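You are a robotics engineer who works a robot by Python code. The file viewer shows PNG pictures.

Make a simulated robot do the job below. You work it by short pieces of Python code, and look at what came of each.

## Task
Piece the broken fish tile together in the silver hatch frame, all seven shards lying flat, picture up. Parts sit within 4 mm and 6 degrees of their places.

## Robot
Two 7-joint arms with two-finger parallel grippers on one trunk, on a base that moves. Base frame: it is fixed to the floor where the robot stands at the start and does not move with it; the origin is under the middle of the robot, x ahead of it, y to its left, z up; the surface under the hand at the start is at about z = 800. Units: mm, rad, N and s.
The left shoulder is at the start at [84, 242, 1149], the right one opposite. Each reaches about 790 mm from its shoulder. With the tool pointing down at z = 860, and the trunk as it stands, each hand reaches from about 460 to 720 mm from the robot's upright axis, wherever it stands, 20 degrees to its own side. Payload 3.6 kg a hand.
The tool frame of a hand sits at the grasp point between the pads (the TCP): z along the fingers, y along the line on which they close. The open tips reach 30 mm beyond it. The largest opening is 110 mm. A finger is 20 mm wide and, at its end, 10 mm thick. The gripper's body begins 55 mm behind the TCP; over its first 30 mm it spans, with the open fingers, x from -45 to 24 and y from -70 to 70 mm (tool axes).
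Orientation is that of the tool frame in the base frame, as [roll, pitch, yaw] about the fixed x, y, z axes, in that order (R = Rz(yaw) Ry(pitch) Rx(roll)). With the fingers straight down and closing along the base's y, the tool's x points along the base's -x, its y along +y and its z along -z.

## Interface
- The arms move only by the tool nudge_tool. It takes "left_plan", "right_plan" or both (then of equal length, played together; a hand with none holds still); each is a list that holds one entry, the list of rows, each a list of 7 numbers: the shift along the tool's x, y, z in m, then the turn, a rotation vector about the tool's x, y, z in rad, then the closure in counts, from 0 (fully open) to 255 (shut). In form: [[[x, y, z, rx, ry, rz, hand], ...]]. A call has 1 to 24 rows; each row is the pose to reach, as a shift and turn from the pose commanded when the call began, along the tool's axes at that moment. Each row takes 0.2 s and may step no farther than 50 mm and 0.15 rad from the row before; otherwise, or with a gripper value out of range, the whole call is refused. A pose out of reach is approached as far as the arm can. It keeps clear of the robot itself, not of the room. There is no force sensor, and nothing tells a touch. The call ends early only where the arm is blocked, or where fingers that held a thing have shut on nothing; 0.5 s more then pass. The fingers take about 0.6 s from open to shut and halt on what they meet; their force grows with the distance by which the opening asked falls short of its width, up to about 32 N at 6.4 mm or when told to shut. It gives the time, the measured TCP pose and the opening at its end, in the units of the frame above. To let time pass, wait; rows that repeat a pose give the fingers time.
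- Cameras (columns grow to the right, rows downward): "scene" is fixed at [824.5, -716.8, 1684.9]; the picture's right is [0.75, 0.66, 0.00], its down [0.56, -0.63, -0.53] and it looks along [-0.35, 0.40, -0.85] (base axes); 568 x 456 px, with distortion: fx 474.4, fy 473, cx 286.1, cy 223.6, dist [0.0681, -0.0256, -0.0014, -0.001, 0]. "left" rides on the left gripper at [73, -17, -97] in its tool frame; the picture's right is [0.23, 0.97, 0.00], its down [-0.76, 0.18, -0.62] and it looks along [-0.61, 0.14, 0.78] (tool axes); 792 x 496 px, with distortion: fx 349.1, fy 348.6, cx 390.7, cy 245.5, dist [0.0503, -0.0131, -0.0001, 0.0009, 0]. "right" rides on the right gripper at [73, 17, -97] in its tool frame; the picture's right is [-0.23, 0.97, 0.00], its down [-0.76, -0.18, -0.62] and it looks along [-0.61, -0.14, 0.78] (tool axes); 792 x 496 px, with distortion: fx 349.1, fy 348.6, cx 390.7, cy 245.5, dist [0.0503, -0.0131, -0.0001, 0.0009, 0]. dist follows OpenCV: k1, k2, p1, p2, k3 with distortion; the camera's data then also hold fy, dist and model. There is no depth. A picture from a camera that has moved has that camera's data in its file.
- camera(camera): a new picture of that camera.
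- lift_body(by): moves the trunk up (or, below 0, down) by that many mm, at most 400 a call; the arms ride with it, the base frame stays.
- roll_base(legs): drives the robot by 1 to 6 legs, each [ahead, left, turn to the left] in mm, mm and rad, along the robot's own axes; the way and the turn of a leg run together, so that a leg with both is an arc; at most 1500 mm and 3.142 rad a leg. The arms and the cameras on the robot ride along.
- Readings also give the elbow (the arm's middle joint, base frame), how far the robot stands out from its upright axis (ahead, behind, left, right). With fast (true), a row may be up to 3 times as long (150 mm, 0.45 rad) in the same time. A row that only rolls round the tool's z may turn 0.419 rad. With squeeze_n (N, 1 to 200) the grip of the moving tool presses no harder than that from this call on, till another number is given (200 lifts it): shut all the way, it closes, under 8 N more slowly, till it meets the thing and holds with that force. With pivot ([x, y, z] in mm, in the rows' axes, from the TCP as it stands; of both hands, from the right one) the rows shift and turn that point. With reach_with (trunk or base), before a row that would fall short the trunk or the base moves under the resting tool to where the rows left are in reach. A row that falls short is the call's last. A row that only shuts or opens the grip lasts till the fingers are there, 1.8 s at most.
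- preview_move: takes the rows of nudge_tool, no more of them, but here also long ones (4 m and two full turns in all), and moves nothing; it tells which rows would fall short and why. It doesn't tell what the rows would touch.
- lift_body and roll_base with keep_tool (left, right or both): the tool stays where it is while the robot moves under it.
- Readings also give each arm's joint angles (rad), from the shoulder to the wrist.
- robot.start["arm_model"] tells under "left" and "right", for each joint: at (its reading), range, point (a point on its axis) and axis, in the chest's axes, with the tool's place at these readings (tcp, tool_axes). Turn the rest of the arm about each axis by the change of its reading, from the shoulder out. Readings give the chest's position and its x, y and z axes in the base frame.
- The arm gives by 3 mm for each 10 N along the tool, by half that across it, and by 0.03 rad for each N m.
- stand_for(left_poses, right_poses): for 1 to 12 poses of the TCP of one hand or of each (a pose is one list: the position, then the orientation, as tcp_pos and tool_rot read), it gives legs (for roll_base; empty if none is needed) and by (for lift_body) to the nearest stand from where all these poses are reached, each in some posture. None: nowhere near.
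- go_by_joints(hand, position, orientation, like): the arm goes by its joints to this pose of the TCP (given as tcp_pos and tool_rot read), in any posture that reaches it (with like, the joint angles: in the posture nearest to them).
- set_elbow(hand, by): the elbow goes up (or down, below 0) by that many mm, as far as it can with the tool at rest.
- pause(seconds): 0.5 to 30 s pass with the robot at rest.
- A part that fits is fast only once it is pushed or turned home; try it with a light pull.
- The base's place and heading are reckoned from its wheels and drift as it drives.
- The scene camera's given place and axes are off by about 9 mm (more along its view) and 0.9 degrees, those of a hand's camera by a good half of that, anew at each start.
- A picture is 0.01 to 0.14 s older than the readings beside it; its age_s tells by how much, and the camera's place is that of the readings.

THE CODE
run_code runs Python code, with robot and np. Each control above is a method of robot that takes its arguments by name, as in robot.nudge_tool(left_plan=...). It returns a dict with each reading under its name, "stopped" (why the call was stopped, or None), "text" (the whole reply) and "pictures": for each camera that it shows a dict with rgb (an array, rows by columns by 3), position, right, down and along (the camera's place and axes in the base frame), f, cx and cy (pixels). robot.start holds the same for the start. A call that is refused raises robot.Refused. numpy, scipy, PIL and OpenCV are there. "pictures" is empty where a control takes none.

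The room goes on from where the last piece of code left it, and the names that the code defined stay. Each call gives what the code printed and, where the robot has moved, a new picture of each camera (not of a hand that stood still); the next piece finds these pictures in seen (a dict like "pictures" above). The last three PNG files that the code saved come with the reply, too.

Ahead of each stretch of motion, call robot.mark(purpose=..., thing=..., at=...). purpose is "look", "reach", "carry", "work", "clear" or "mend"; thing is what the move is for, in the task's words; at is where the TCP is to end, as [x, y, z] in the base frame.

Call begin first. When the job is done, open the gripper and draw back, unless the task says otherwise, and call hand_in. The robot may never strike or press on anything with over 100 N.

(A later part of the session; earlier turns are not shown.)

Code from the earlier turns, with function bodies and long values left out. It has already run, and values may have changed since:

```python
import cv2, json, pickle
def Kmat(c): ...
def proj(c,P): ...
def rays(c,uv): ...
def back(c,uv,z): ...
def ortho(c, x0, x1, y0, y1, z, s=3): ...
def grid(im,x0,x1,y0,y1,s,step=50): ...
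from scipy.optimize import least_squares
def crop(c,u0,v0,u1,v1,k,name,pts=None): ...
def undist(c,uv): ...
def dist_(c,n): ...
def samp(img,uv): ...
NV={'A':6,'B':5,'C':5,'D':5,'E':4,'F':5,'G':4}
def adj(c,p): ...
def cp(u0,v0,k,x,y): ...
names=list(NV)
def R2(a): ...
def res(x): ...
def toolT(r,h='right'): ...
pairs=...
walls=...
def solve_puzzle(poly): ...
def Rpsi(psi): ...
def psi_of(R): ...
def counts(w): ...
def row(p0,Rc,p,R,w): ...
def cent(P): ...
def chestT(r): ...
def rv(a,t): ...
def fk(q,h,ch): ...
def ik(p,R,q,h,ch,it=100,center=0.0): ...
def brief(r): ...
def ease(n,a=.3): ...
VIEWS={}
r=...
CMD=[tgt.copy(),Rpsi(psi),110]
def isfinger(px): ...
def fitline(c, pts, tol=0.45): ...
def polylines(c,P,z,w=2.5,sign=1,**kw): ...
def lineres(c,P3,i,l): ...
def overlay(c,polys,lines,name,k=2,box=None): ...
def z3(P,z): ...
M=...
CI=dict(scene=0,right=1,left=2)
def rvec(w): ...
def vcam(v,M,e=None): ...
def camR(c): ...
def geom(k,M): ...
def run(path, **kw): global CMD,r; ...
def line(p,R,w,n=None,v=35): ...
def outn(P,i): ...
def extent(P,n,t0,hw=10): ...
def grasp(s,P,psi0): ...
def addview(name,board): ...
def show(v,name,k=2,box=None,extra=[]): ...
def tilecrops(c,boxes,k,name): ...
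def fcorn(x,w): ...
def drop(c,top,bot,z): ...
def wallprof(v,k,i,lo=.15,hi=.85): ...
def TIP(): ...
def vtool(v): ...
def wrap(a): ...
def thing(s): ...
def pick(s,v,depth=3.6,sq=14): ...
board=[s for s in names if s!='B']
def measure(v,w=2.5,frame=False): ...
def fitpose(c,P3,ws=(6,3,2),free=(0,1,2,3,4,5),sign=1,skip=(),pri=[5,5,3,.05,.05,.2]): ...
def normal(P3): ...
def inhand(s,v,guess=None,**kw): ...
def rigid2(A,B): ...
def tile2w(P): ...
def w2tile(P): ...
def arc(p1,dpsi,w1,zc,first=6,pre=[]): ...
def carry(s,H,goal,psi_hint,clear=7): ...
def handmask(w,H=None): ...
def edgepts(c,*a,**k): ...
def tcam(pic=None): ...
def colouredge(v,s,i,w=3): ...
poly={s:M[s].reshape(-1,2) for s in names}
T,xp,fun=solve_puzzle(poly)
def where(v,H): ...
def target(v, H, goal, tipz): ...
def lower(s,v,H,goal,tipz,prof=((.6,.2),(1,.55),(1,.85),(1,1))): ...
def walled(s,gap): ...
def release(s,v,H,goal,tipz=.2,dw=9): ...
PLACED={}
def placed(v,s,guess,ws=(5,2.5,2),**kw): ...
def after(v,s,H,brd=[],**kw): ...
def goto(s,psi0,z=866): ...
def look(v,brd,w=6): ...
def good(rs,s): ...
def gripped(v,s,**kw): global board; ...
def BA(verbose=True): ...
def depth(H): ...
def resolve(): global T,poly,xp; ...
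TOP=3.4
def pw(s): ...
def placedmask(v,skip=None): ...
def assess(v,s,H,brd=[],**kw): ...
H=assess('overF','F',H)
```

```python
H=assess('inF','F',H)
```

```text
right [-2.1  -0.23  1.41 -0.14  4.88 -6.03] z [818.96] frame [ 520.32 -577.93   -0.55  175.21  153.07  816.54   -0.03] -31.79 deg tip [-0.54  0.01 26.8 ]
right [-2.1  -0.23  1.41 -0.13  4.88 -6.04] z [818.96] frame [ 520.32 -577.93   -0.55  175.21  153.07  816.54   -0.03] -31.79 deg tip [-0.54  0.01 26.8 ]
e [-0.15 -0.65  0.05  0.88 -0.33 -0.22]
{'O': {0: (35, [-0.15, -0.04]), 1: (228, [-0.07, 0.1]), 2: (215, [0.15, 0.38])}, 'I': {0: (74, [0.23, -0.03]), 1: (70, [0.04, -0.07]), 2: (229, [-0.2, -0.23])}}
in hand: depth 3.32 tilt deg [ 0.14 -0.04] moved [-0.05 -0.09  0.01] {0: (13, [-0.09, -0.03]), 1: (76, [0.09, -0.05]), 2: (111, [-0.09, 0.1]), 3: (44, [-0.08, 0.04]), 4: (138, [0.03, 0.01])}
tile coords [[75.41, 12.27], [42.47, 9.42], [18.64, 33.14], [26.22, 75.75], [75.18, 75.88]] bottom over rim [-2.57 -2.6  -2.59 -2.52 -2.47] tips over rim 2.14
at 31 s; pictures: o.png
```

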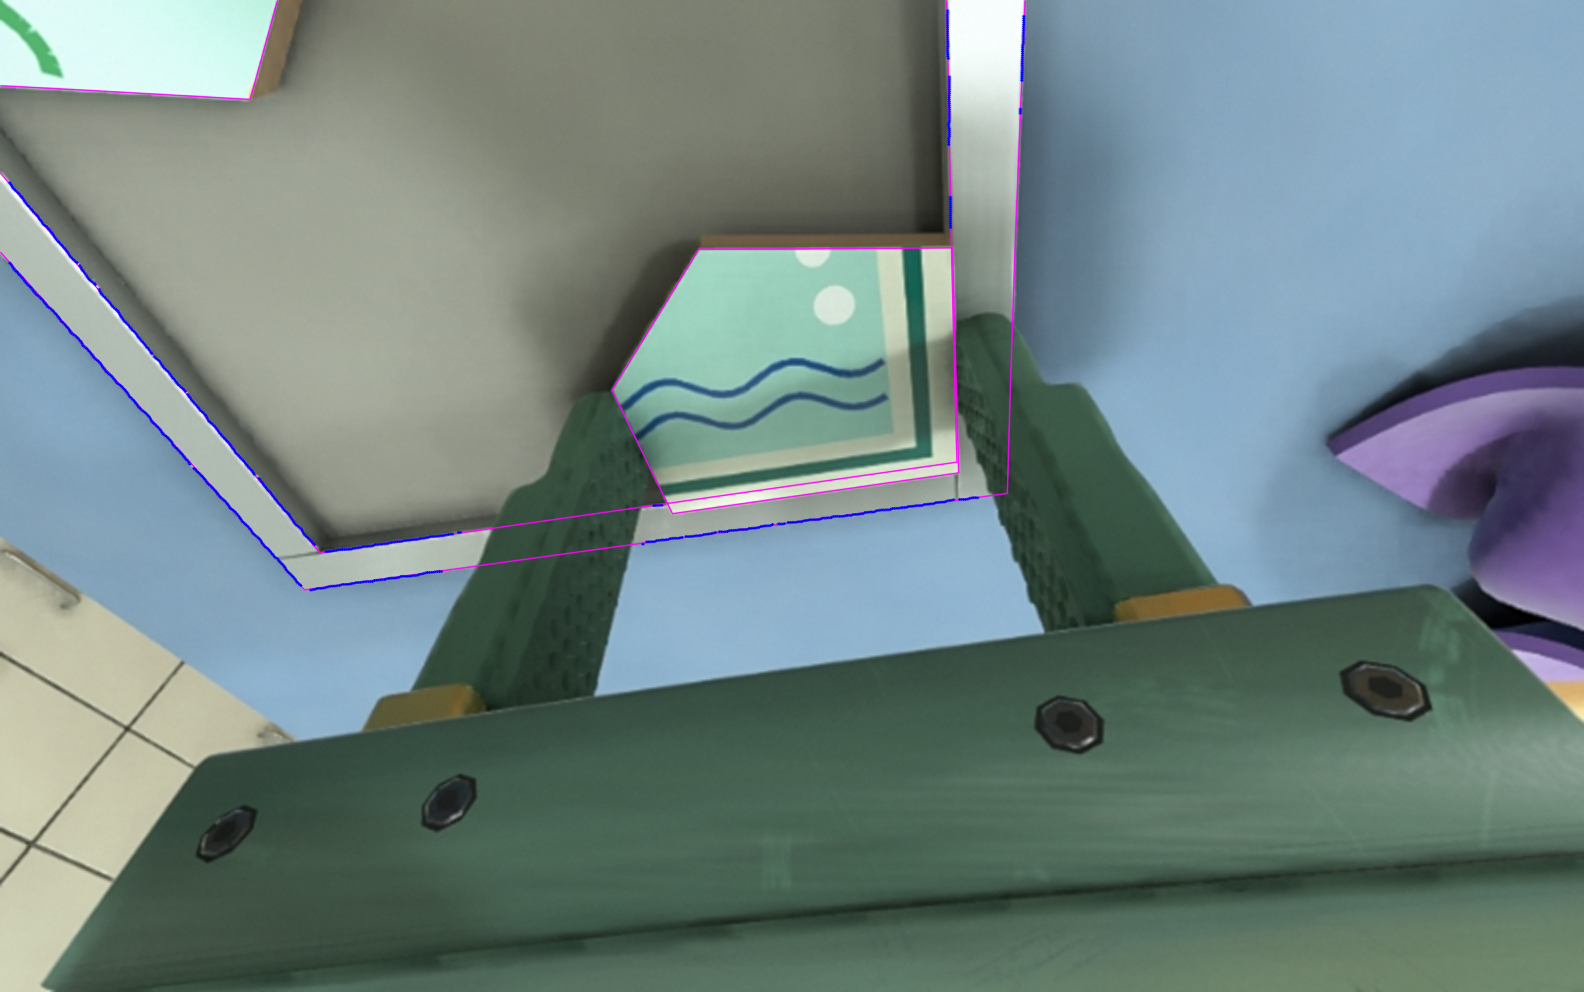

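```python
def release(s,v,H,goal,tipz=.4,dw=9):
    d,an=target(v,H,goal,tipz); w=r['right_grip_width']
    robot.mark(purpose='carry',thing=thing(s)+', set down in the silver hatch frame',at=(CMD[0]+d).tolist())
    q=(CMD[0]+d,rvec([0,0,an])@CMD[1])
    run([(CMD[0]+d*[1,1,.6],q[1],0),(*q,0),(*q,w+dw)])
release('F','inF',H,walled('F',.35))
```

```text
correction [ 0.9  -0.17 -1.74] -0.18 deg
t 32.2 stop None tcp [ 587.  -570.   845.3] psi -29.83 tilt [ 0.57 -1.01] w 74.4 q [1.468, 0.939, -1.475, 1.004, 1.993, -1.637, 1.072] chest [86.5, -81.0, 1154.3] base [20.6, -83.7, -0.003]
  read-cmd [-1.23 -1.18  2.37] [-1.01 -0.57 -1.65] []
at 32 s; pictures: scene, right
```

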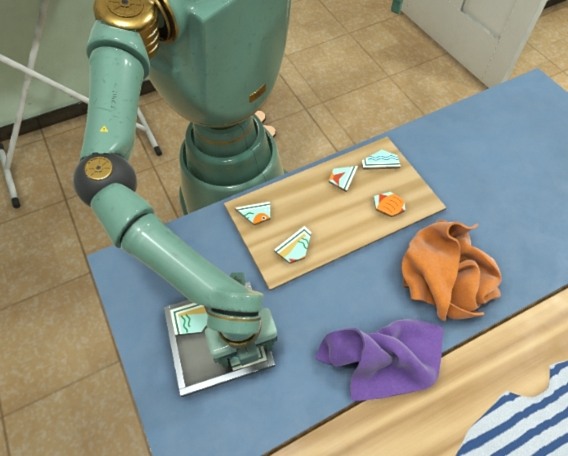

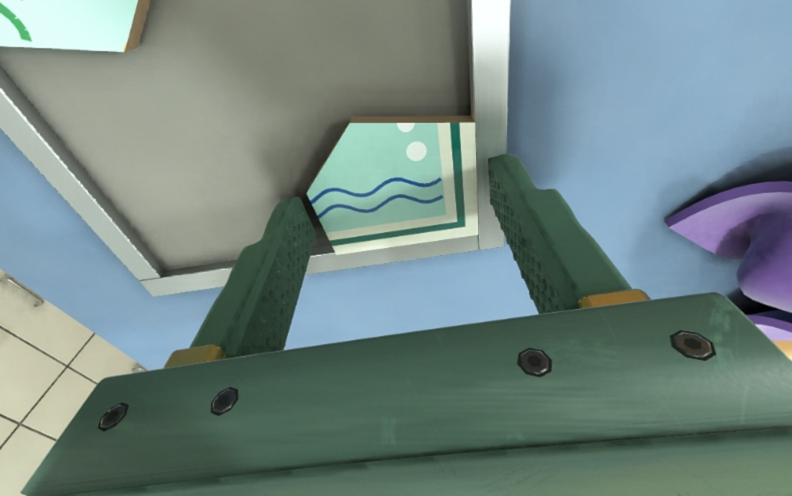

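```python
def after(v,s,H,brd=[],**kw):
    addview(v,brd); V=VIEWS[v]
    def guess():
        p,R=vtool(v); W=H@R.T+p; W[:,2]=M['fr'][5]+TOP; return W,(W-p)@R
    for w in(6,2):
        V['c']['_mask']=handmask(r['right_grip_width'],guess()[1])|placedmask(v); measure(v,w,True); BA(False)
    V['c']['_mask']=handmask(r['right_grip_width'])
    p,R=vtool(v); print('tips over rim',(p+R@TIP())[2]-M['fr'][5])
    W,L=placed(v,s,guess()[0],**kw); PLACED[s]=w2tile(W); overlay(vcam(v,M),[pw(t) for t in PLACED]+[geom('I',M)],list(L.values()),'o.png',2)
    return np.abs(W[:,2]-M['fr'][5]-TOP).max()<1.0
if after('relF','F',H,ws=(3,2)): goto('D',43)
```

```text
right [-2.1  -0.28  1.35 -0.03  5.05 -6.07] z [818.91] frame [ 520.38 -578.03   -0.55  175.25  153.1   816.49   -0.02] -31.78 deg tip [-0.46  0.05 26.79]
right [-2.1  -0.28  1.35 -0.01  5.04 -6.07] z [818.91] frame [ 520.38 -578.03   -0.55  175.25  153.1   816.49   -0.02] -31.78 deg tip [-0.46  0.05 26.79]
tips over rim 2.132479061529466
F lies at [[75.35, 11.96], [42.39, 9.39], [18.76, 33.32], [26.71, 75.87], [75.67, 75.57]] top over rim [3.7  3.59 3.57 3.67 3.83] {0: (48, [-0.17, 0.06]), 1: (76, [0.03, -0.0]), 2: (111, [-0.02, 0.04]), 3: (83, [0.05, -0.1]), 4: (137, [0.02, 0.03])}
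[513.54 -18.01] [42.31 72.04] 52.1838390922469
every row is in reach
t 36.6 stop None tcp [514.2 -18.8 865.1] psi 42.49 tilt [-1.75  1.91] w 65.0 q [1.538, -0.023, -1.585, 1.269, 1.937, -1.81, 1.126] chest [87.1, -80.7, 1153.8] base [20.6, -83.7, -0.003]
  read-cmd [ 0.96 -0.44 -0.9 ] [1.91 1.75 3.11] []
at 37 s; pictures: scene, right, o.png
```

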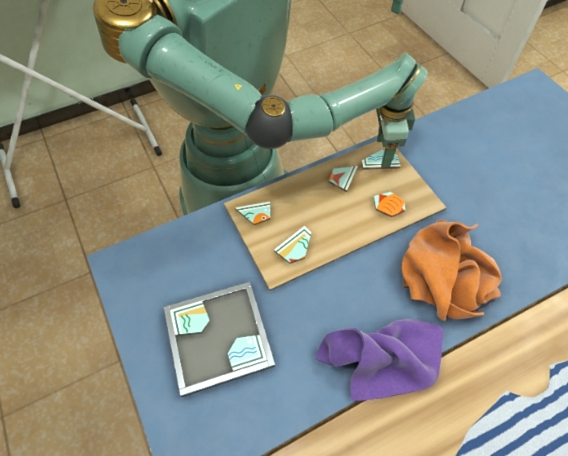

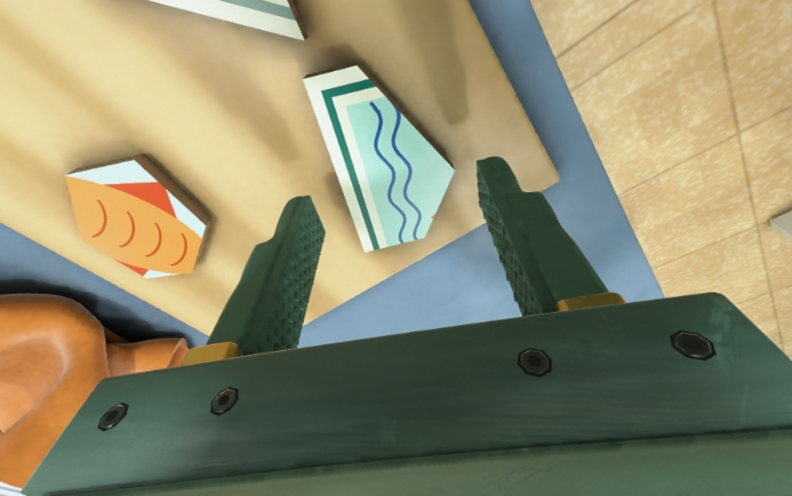

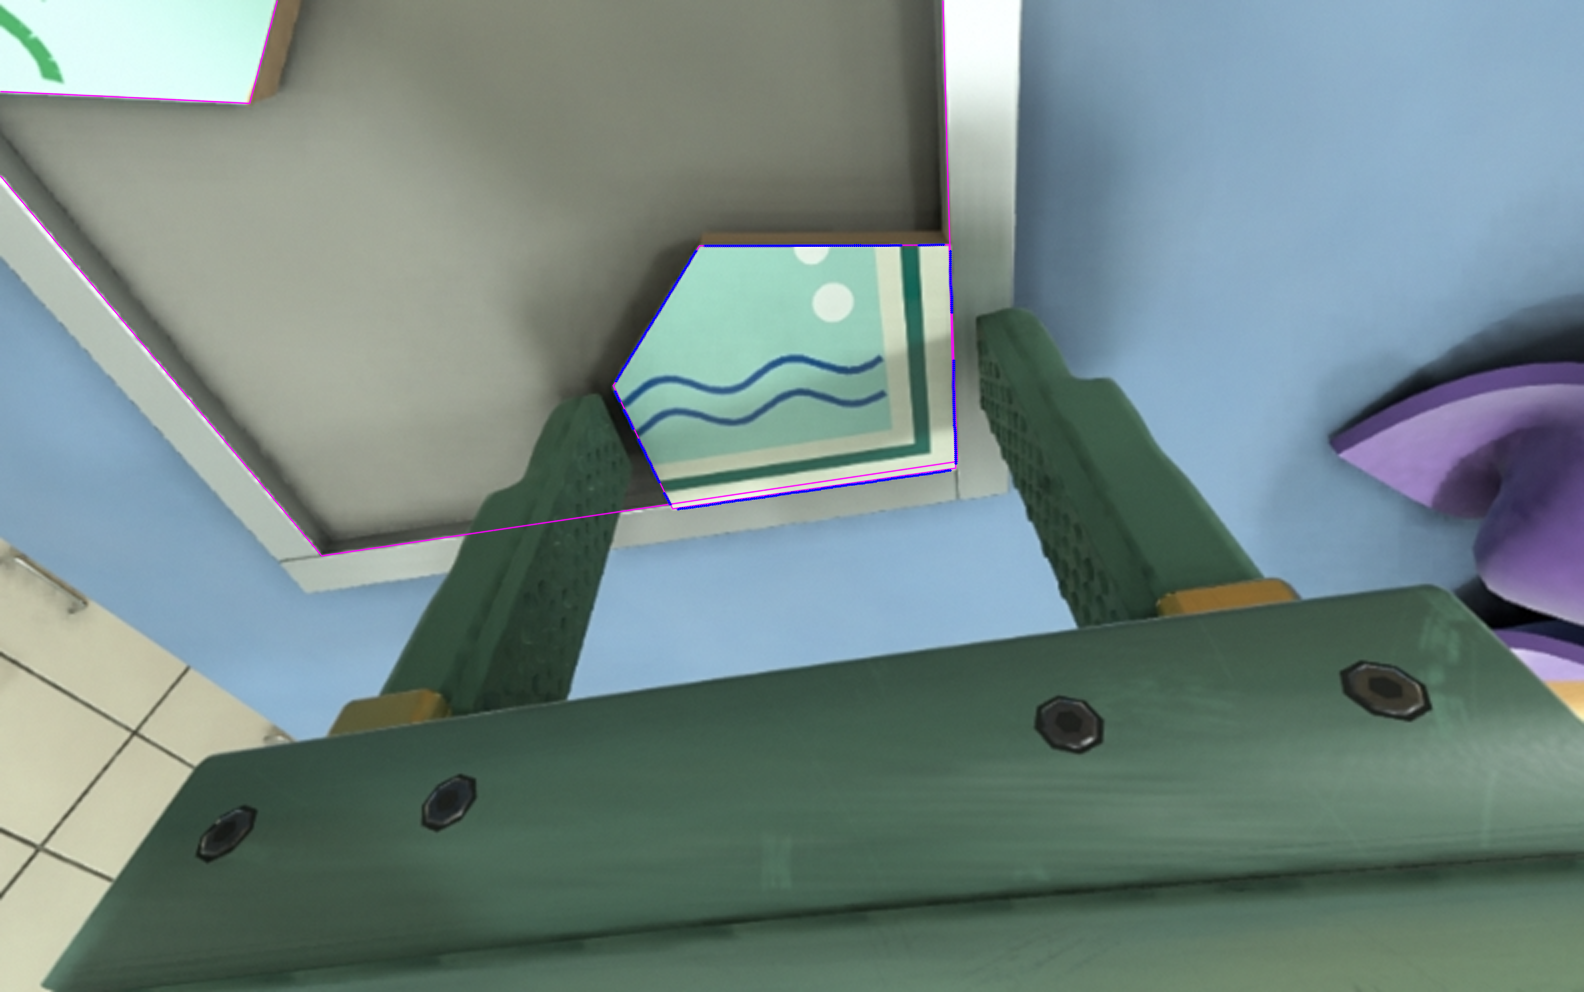

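```python
rs=look('hovD',board)
if good(rs,'D'): pick('D','hovD',depth=2.6)
```

```text
right [-2.17 -0.43  1.38 -0.16  5.16 -5.73] z [818.65] frame [ 520.4  -578.04   -0.55  175.38  153.21  816.23   -0.03] -31.79 deg tip [-0.36  0.02 26.9 ]
right [-2.17 -0.43  1.38 -0.15  5.16 -5.73] z [818.65] frame [ 520.4  -578.04   -0.55  175.38  153.21  816.23   -0.03] -31.79 deg tip [-0.37  0.02 26.9 ]
e [-0.03 -1.32 -0.14  1.    0.49 -4.  ]
{'A': {1: (43, [0.1, -0.01]), 2: (64, [-0.03, -0.07]), 3: (91, [0.0, 0.04]), 4: (42, [-0.15, 0.09]), 5: (39, [-0.01, -0.01])}, 'C': {}, 'D': {0: (178, [-0.03, -0.0]), 1: (49, [-0.01, -0.01]), 2: (114, [0.02, -0.02]), 3: (63, [-0.01, 0.05]), 4: (50, [-0.05, -0.04])}, 'E': {0: (141, [-0.0, 0.01]), 3: (36, [-0.0, -0.0])}, 'G': {}}
shift [  0.54   1.5  -23.28] 0.08017104818760125 width 52.212578306733576
t 38.9 stop None tcp [514.5 -17.1 841.9] psi 42.26 tilt [-2.55 -0.17] w 51.5 q [1.492, -0.037, -1.597, 1.23, 1.881, -1.773, 1.091] chest [87.1, -80.7, 1153.8] base [20.6, -83.7, -0.003]
  read-cmd [ 0.73 -0.24 -0.82] [-0.17  2.55 -2.29] []
at 39 s; pictures: scene, right, hov.png
```

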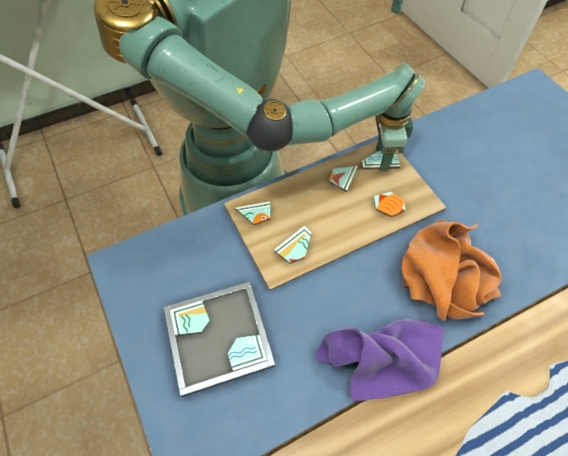

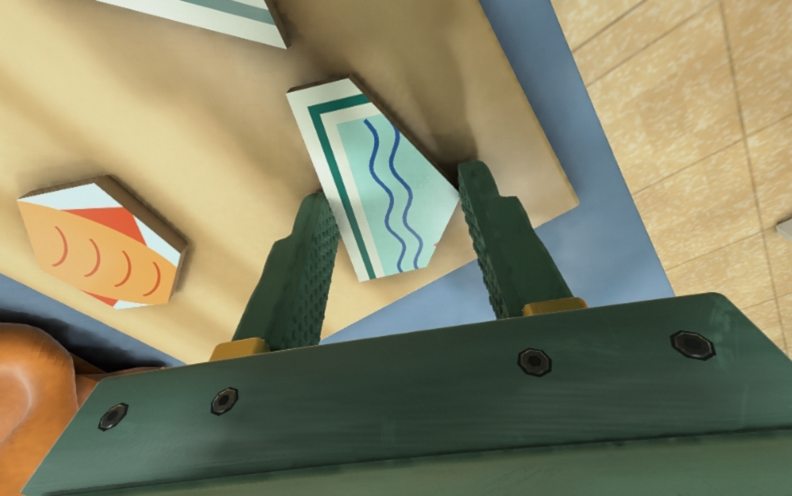

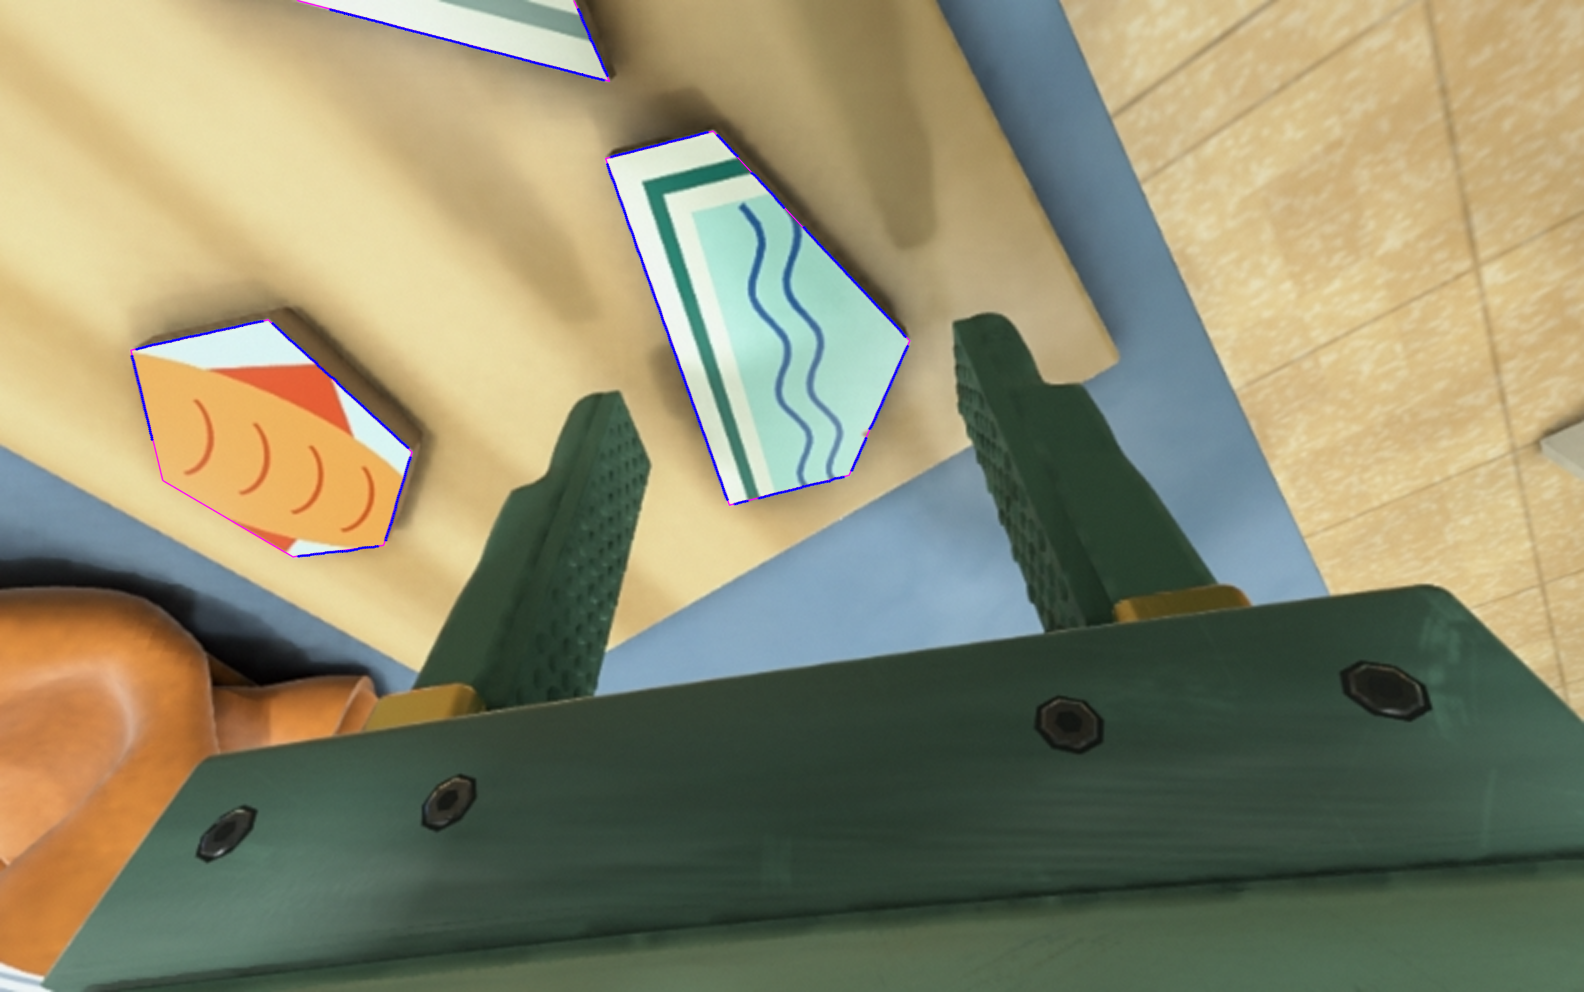

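```python
TOP=3.5
H=gripped('gripD','D'); measure('gripD',4); BA(False); measure('gripD',2)
for v in('hovD','gripD'): colouredge(v,'A',0,2)
BA(False); H,L=inhand('D','gripD',guess=H,ws=(3,2)); resolve()
if depth(H)>1.5: carry('D',H,walled('D',.8),58,clear=6)
```

```text
in hand: depth 2.89 tilt deg [-0.15 -0.09] moved [-1.07  0.76 -0.95] {0: (150, [0.01, 0.01]), 1: (58, [-0.01, -0.01]), 2: (124, [0.02, -0.0]), 3: (67, [-0.04, 0.04]), 4: (53, [0.04, -0.05])}
right [-2.2  -0.52  1.44 -0.06  5.17 -5.61] z [818.54] frame [ 520.41 -578.03   -0.55  175.43  153.25  816.12   -0.03] -31.79 deg tip [-0.32  0.01 27.01]
right [-2.21 -0.51  1.42 -0.08  5.22 -5.59] z [818.54] frame [ 520.41 -578.03   -0.55  175.43  153.25  816.13   -0.03] -31.79 deg tip [-0.31  0.01 26.99]
in hand: depth 2.89 tilt deg [-0.15 -0.08] moved [ 0.05 -0.02  0.09] {0: (150, [0.01, 0.01]), 1: (58, [-0.01, -0.01]), 2: (124, [0.02, -0.0]), 3: (67, [-0.04, 0.04]), 4: (54, [0.04, -0.05])}
puzzle gap, half size [ 0.92 76.12] 0.2246563385387809
to [ 547.98 -628.07] 854.2267795959235 58.264911955723164 15.872926987770947
every row is in reach
t 43.6 stop None tcp [ 548.5 -627.8  854.1] psi 58.36 tilt [-1.81  5.81] w 51.5 q [1.342, 1.082, -1.262, 1.052, 1.963, -1.717, -0.543] chest [87.1, -81.2, 1153.8] base [20.6, -83.7, -0.003]
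  read-cmd [ 0.52  0.27 -0.13] [5.82 1.81 1.69] []
at 44 s; pictures: scene, right, o.png
```

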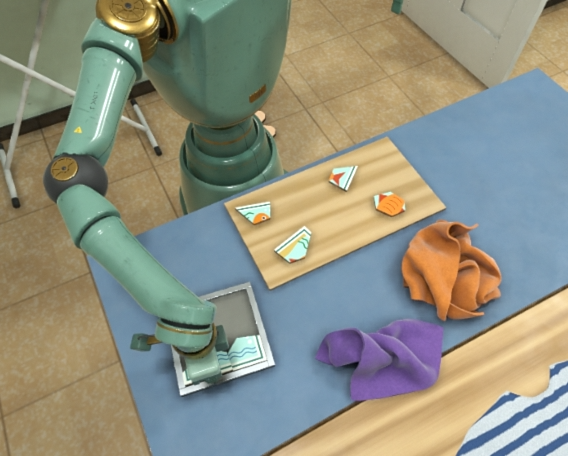

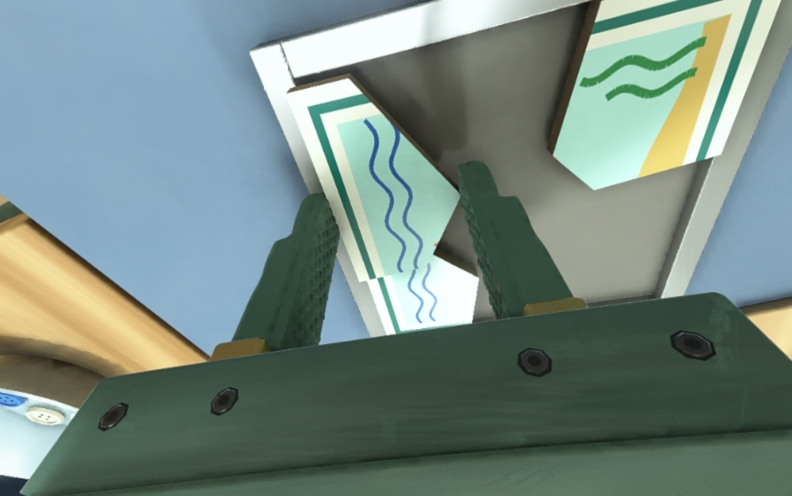

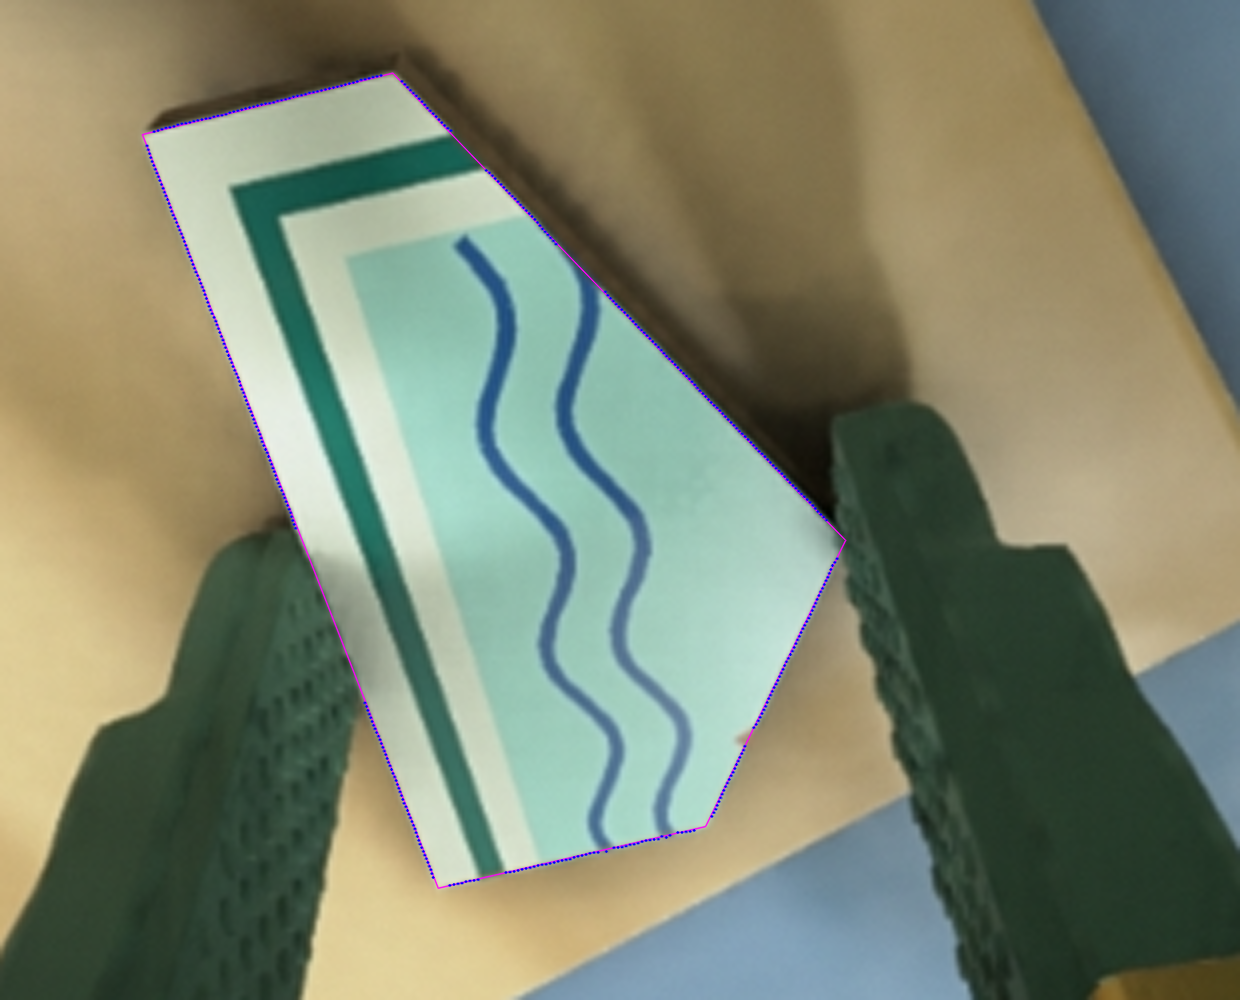

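```python
def gaps(s,P,PL=None):
    PL=PLACED if PL is None else PL; hw=M['fr'][4]/2; g={}
    for t,i,n in walls:
        if t==s: g['wall%d'%i]=np.array([hw-P[k%len(P)]@n for k in(i,i+1)])
    for a,b in pairs:
        for (u,i),(t,j) in((a,b),(b,a)):
            if u==s and t in PL:
                Q=PL[t]; n=outn(Q,j); g[t]=np.array([(P[k%len(P)]-Q[j])@n for k in(i,i+1)])
    return g
def remeasure(v,H,which,store=False,**kw):
    V=VIEWS[v]; V['c']['_mask']=handmask(V['r']['right_grip_width'],H); out={}
    for t in which:
        try:
            W,L=placed(v,t,pw(t),ws=(3,2),free=(0,1,5),pri=[.7,.7,1,1,1,.015],**kw); out[t]=w2tile(W); print('   change',(out[t]-PLACED[t]).mean(0))
            if store: PLACED[t]=out[t]
        except Exception as e: print(t,'not seen',e)
    return out
H=assess('overD','D',H); PL=remeasure('overD',H,['B','F'])
print(gaps('D',w2tile(where('overD',H))))
```

```text
right [-2.22 -0.5   1.4  -0.06  5.23 -5.64] z [818.56] frame [ 520.41 -578.01   -0.55  175.41  153.24  816.14   -0.03] -31.79 deg tip [-0.3   0.   26.96]
right [-2.22 -0.5   1.4  -0.06  5.23 -5.64] z [818.56] frame [ 520.41 -578.01   -0.55  175.41  153.24  816.14   -0.03] -31.79 deg tip [-0.3   0.   26.96]
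e [-0.01 -0.14  0.37 -0.23 -0.17  0.37]
{'O': {1: (182, [0.0, -0.01]), 2: (136, [-0.23, 0.09]), 3: (254, [-0.01, 0.08])}, 'I': {2: (286, [0.26, -0.1]), 3: (144, [-0.02, -0.05])}}
in hand: depth 2.95 tilt deg [-0.14  0.  ] moved [-0.01 -0.   -0.08] {0: (135, [-0.02, 0.02]), 1: (58, [-0.0, -0.01]), 2: (131, [0.04, -0.02]), 3: (59, [-0.04, 0.03]), 4: (15, [0.05, -0.04])}
tile coords [[76.39, 11.8], [76.28, -75.57], [55.11, -75.59], [24.13, -25.32], [43.54, 9.06]] bottom over rim [6.85 6.41 6.48 6.84 6.94] tips over rim 11.79
B lies at [[-75.69, -76.21], [-75.91, -13.51], [-31.39, -8.02], [-13.76, -28.02], [-24.16, -76.07]] top over rim [3.5 3.5 3.5 3.5 3.5] {0: (157, [0.47, 0.4]), 1: (118, [-0.03, -0.09]), 2: (47, [0.11, 0.23]), 3: (142, [0.2, 0.06])}
   change [-0.05 -0.02]
F lies at [[75.72, 11.99], [42.76, 9.38], [19.11, 33.28], [27.0, 75.83], [75.96, 75.6]] top over rim [3.5 3.5 3.5 3.5 3.5] {1: (45, [0.05, 0.04]), 2: (40, [0.27, 0.35]), 4: (51, [0.79, 0.81])}
   change [ 0.33 -0.01]
tile coords [[76.39, 11.8], [76.28, -75.57], [55.11, -75.59], [24.13, -25.32], [43.54, 9.06]] bottom over rim [6.85 6.41 6.48 6.84 6.94] tips over rim 11.79
{'wall0': array([0.23, 0.34]), 'wall1': array([1.05, 1.03]), 'F': array([0.42, 0.24])}
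at 44 s; pictures: o.png
```

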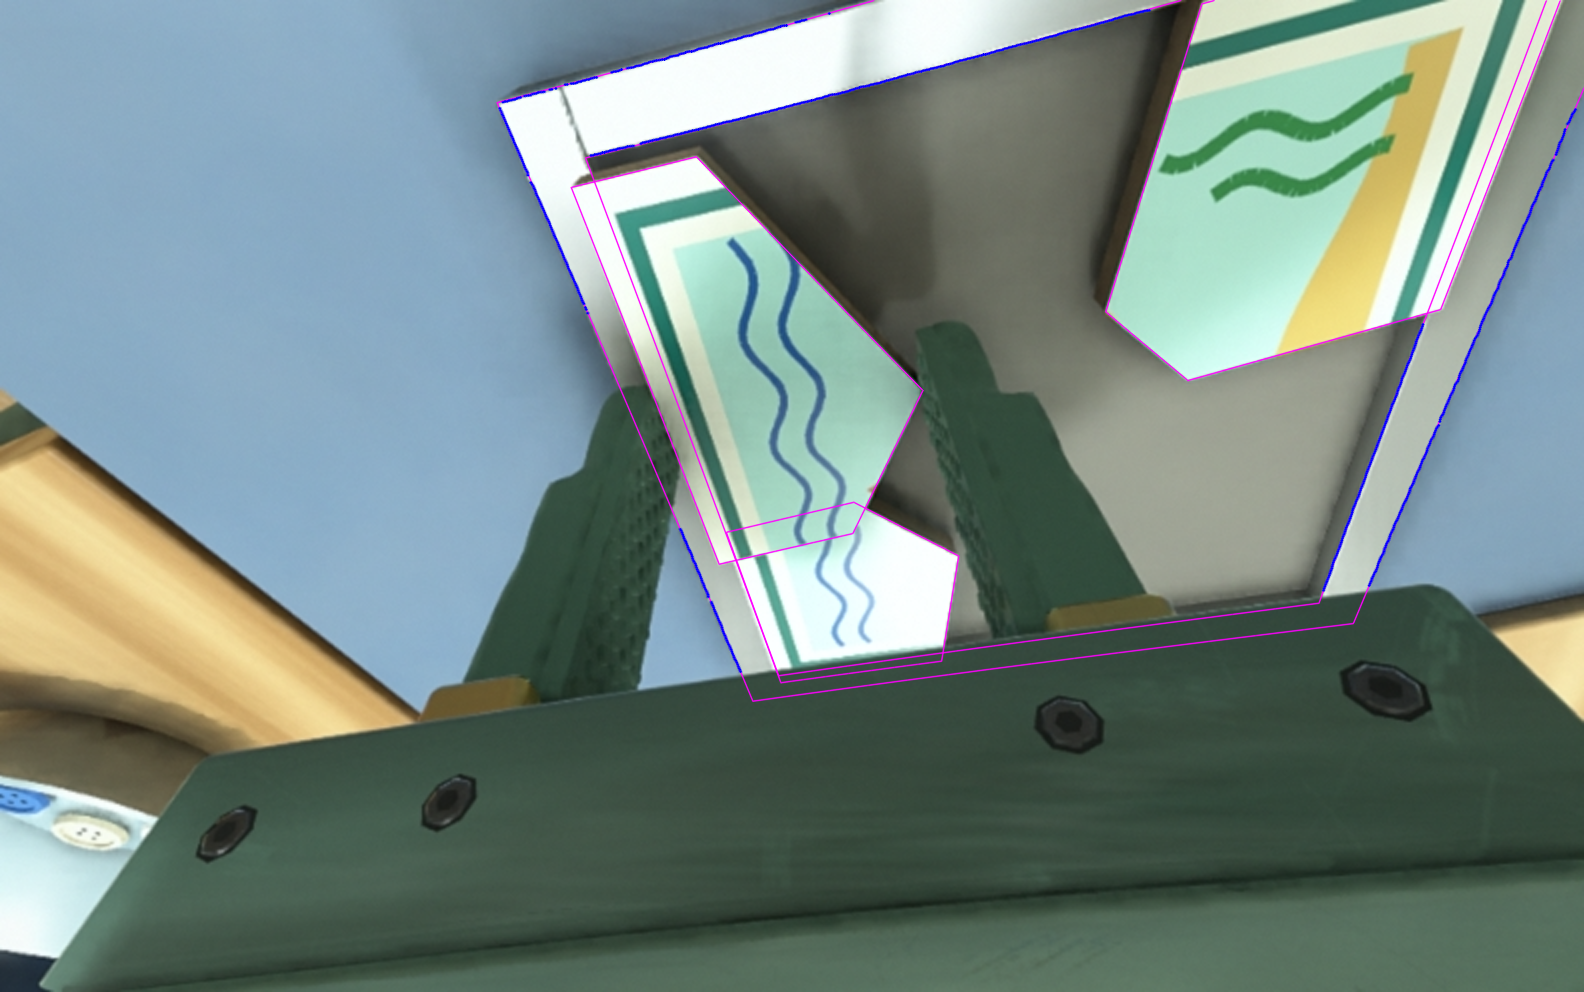

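```python
def lower2(s,v,H,way):
    path=[]
    for goal,tipz in way:
        d,an=target(v,H,goal,tipz); path.append((CMD[0]+d,rvec([0,0,an])@CMD[1],0))
    robot.mark(purpose='carry',thing=thing(s)+', into the silver hatch frame',at=path[-1][0].tolist()); run(path)
G0=walled('D',0); g1=G0+[-1.1,.1]; g2=G0+[-1.1,1.2]; print(gaps('D',g1),gaps('D',g2))
lower2('D','overD',H,[(g1,10.6),(g1,7.2),(g2,6.3),(g2,4.2),(g2,2.6)])
```

```text
{'wall0': array([1.09, 1.11]), 'wall1': array([0.13, 0.07]), 'F': array([1.24, 1.02])} {'wall0': array([1.09, 1.11]), 'wall1': array([1.23, 1.17]), 'F': array([ 0.14, -0.07])}
correction [-1.19 -0.34 -1.19] 0.07 deg
correction [-1.19 -0.34 -4.59] 0.07 deg
correction [-0.62  0.59 -5.49] 0.07 deg
correction [-0.62  0.59 -7.59] 0.07 deg
correction [-0.62  0.59 -9.19] 0.07 deg
t 45.0 stop None tcp [ 547.4 -628.3  844.6] psi 58.25 tilt [-2.    3.59] w 51.5 q [1.323, 1.077, -1.262, 1.044, 1.951, -1.691, -0.555] chest [87.1, -81.2, 1153.8] base [20.6, -83.7, -0.003]
  read-cmd [ 0.04 -0.83 -0.44] [ 3.59  2.   -1.45] []
at 45 s; pictures: scene, right
```

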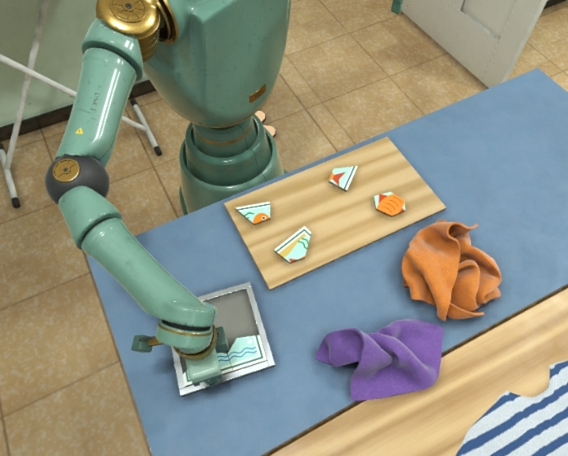

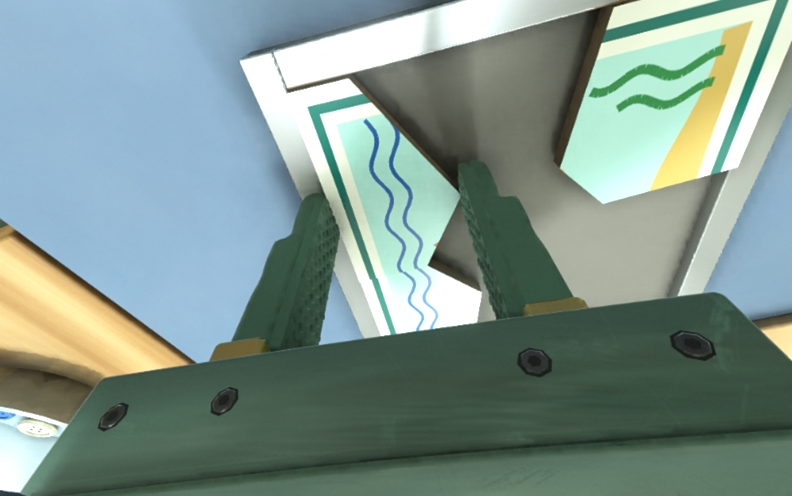

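```python
H=assess('inD','D',H); PL=remeasure('inD',H,['B','F'])
print(gaps('D',w2tile(where('inD',H))))
```

```text
right [-2.18 -0.5   1.4  -0.02  5.25 -5.69] z [818.5] frame [ 520.45 -578.05   -0.55  175.44  153.26  816.08   -0.03] -31.78 deg tip [-0.31  0.04 26.97]
right [-2.18 -0.5   1.4  -0.01  5.25 -5.69] z [818.5] frame [ 520.45 -578.05   -0.55  175.44  153.26  816.08   -0.03] -31.78 deg tip [-0.31  0.04 26.97]
e [-0.26  0.29  0.37  0.06  0.2  -0.89]
{'O': {1: (181, [0.01, -0.01]), 2: (146, [-0.22, 0.21]), 3: (190, [0.01, 0.12])}, 'I': {2: (255, [0.06, -0.06]), 3: (129, [-0.11, -0.04])}}
in hand: depth 3.10 tilt deg [-0.06  0.03] moved [ 0.08  0.03 -0.14] {0: (95, [-0.05, 0.08]), 1: (58, [0.0, -0.04]), 2: (134, [0.1, -0.04]), 3: (65, [-0.1, 0.07]), 4: (8, [0.24, -0.18])}
tile coords [[75.91, 10.9], [75.74, -76.46], [54.57, -76.47], [23.62, -26.19], [43.05, 8.18]] bottom over rim [-2.59 -2.84 -2.76 -2.49 -2.47] tips over rim 2.30
B lies at [[-75.64, -76.2], [-75.65, -13.5], [-31.11, -8.16], [-13.55, -28.22], [-24.11, -76.24]] top over rim [3.5 3.5 3.5 3.5 3.5] {0: (126, [0.68, 0.97]), 1: (123, [0.11, 0.18]), 2: (49, [0.08, 0.27]), 3: (150, [0.06, 0.25]), 4: (9, [0.41, 0.53])}
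   change [ 0.12 -0.12]
F lies at [[76.16, 12.2], [43.23, 9.2], [19.3, 32.82], [26.69, 75.46], [75.64, 75.81]] top over rim [3.5 3.5 3.5 3.5 3.5] {1: (54, [0.24, -0.07]), 2: (26, [0.68, 0.35]), 4: (53, [0.96, 0.44])}
   change [ 0.43 -0.13]
tile coords [[75.91, 10.9], [75.74, -76.46], [54.57, -76.47], [23.62, -26.19], [43.05, 8.18]] bottom over rim [-2.59 -2.84 -2.76 -2.49 -2.47] tips over rim 2.30
{'wall0': array([0.72, 0.89]), 'wall1': array([0.17, 0.16]), 'F': array([1.26, 1.1 ])}
at 45 s; pictures: o.png
```

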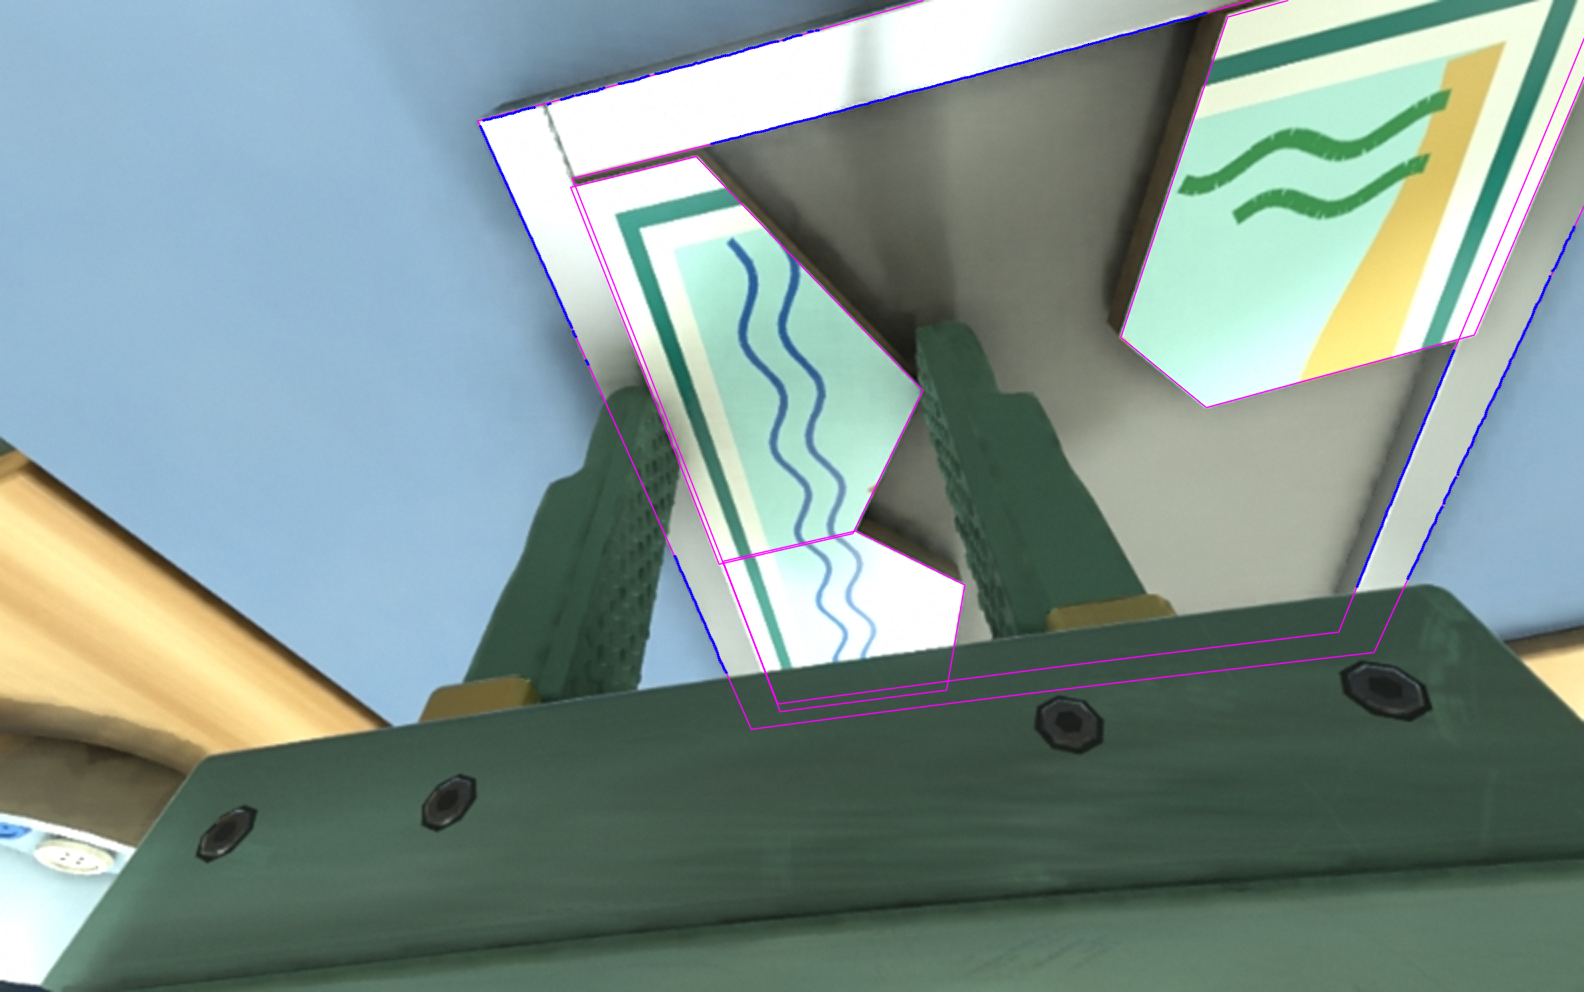

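```python
def release(s,v,H,goal,tipz=2.0,dw=9):
    d,an=target(v,H,goal,tipz); d[2]=min(d[2],0); w=r['right_grip_width']
    robot.mark(purpose='carry',thing=thing(s)+', set down in the silver hatch frame',at=(CMD[0]+d).tolist())
    q=(CMD[0]+d,rvec([0,0,an*.5])@CMD[1])
    run([(*q,0),(*q,w+dw)])
release('D','inD',H,walled('D',.2))
```

```text
correction [ 0.52 -0.27 -0.3 ] 0.10 deg
t 45.7 stop None tcp [ 547.6 -628.4  844.5] psi 58.25 tilt [-2.    3.59] w 60.3 q [1.323, 1.075, -1.262, 1.042, 1.95, -1.691, -0.555] chest [87.0, -81.1, 1153.8] base [20.6, -83.7, -0.003]
  read-cmd [-0.29 -0.66 -0.24] [ 3.59  2.01 -2.37] []
at 46 s; pictures: scene, right
```

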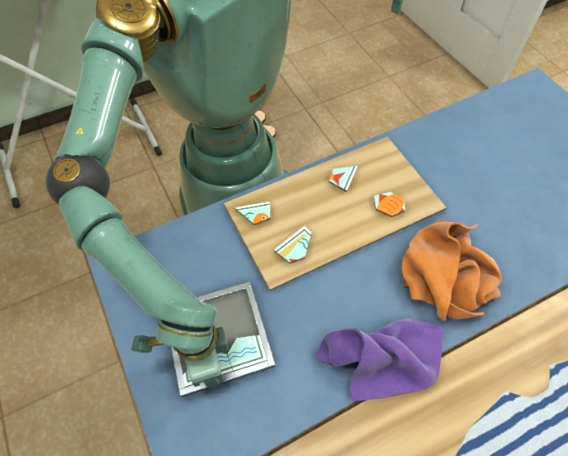

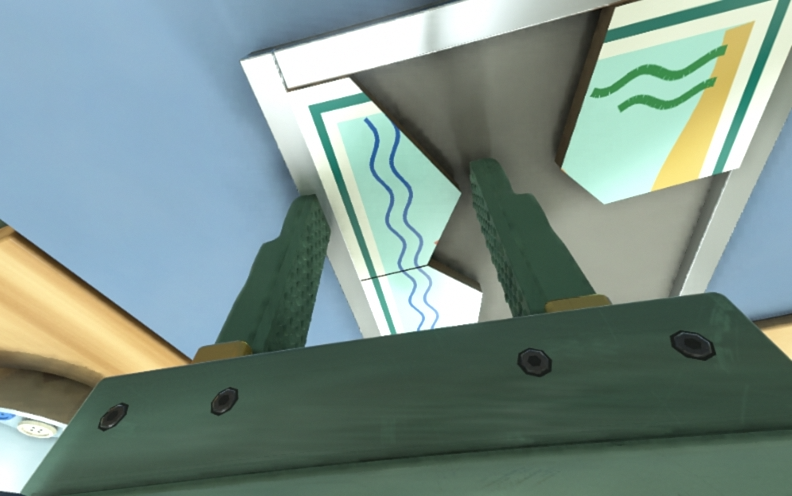

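```python
if after('relD','D',H,ws=(3,2)): goto('C',83)
```

```text
right [-2.17 -0.51  1.39 -0.05  5.24 -5.72] z [818.49] frame [ 520.48 -578.06   -0.55  175.45  153.27  816.07   -0.03] -31.77 deg tip [-0.3   0.05 26.97]
right [-2.17 -0.51  1.39 -0.05  5.24 -5.72] z [818.49] frame [ 520.48 -578.06   -0.55  175.45  153.27  816.07   -0.03] -31.77 deg tip [-0.3   0.05 26.97]
tips over rim 2.0036214469458855
D lies at [[76.09, 10.61], [75.68, -76.75], [54.51, -76.71], [23.7, -26.34], [43.23, 7.97]] top over rim [3.56 4.71 4.67 3.94 3.53] {0: (134, [0.28, -0.09]), 1: (58, [-0.03, 0.03]), 2: (142, [-0.06, 0.04]), 3: (72, [-0.05, 0.49]), 4: (48, [-0.08, -0.06])}
at 46 s; pictures: o.png
```

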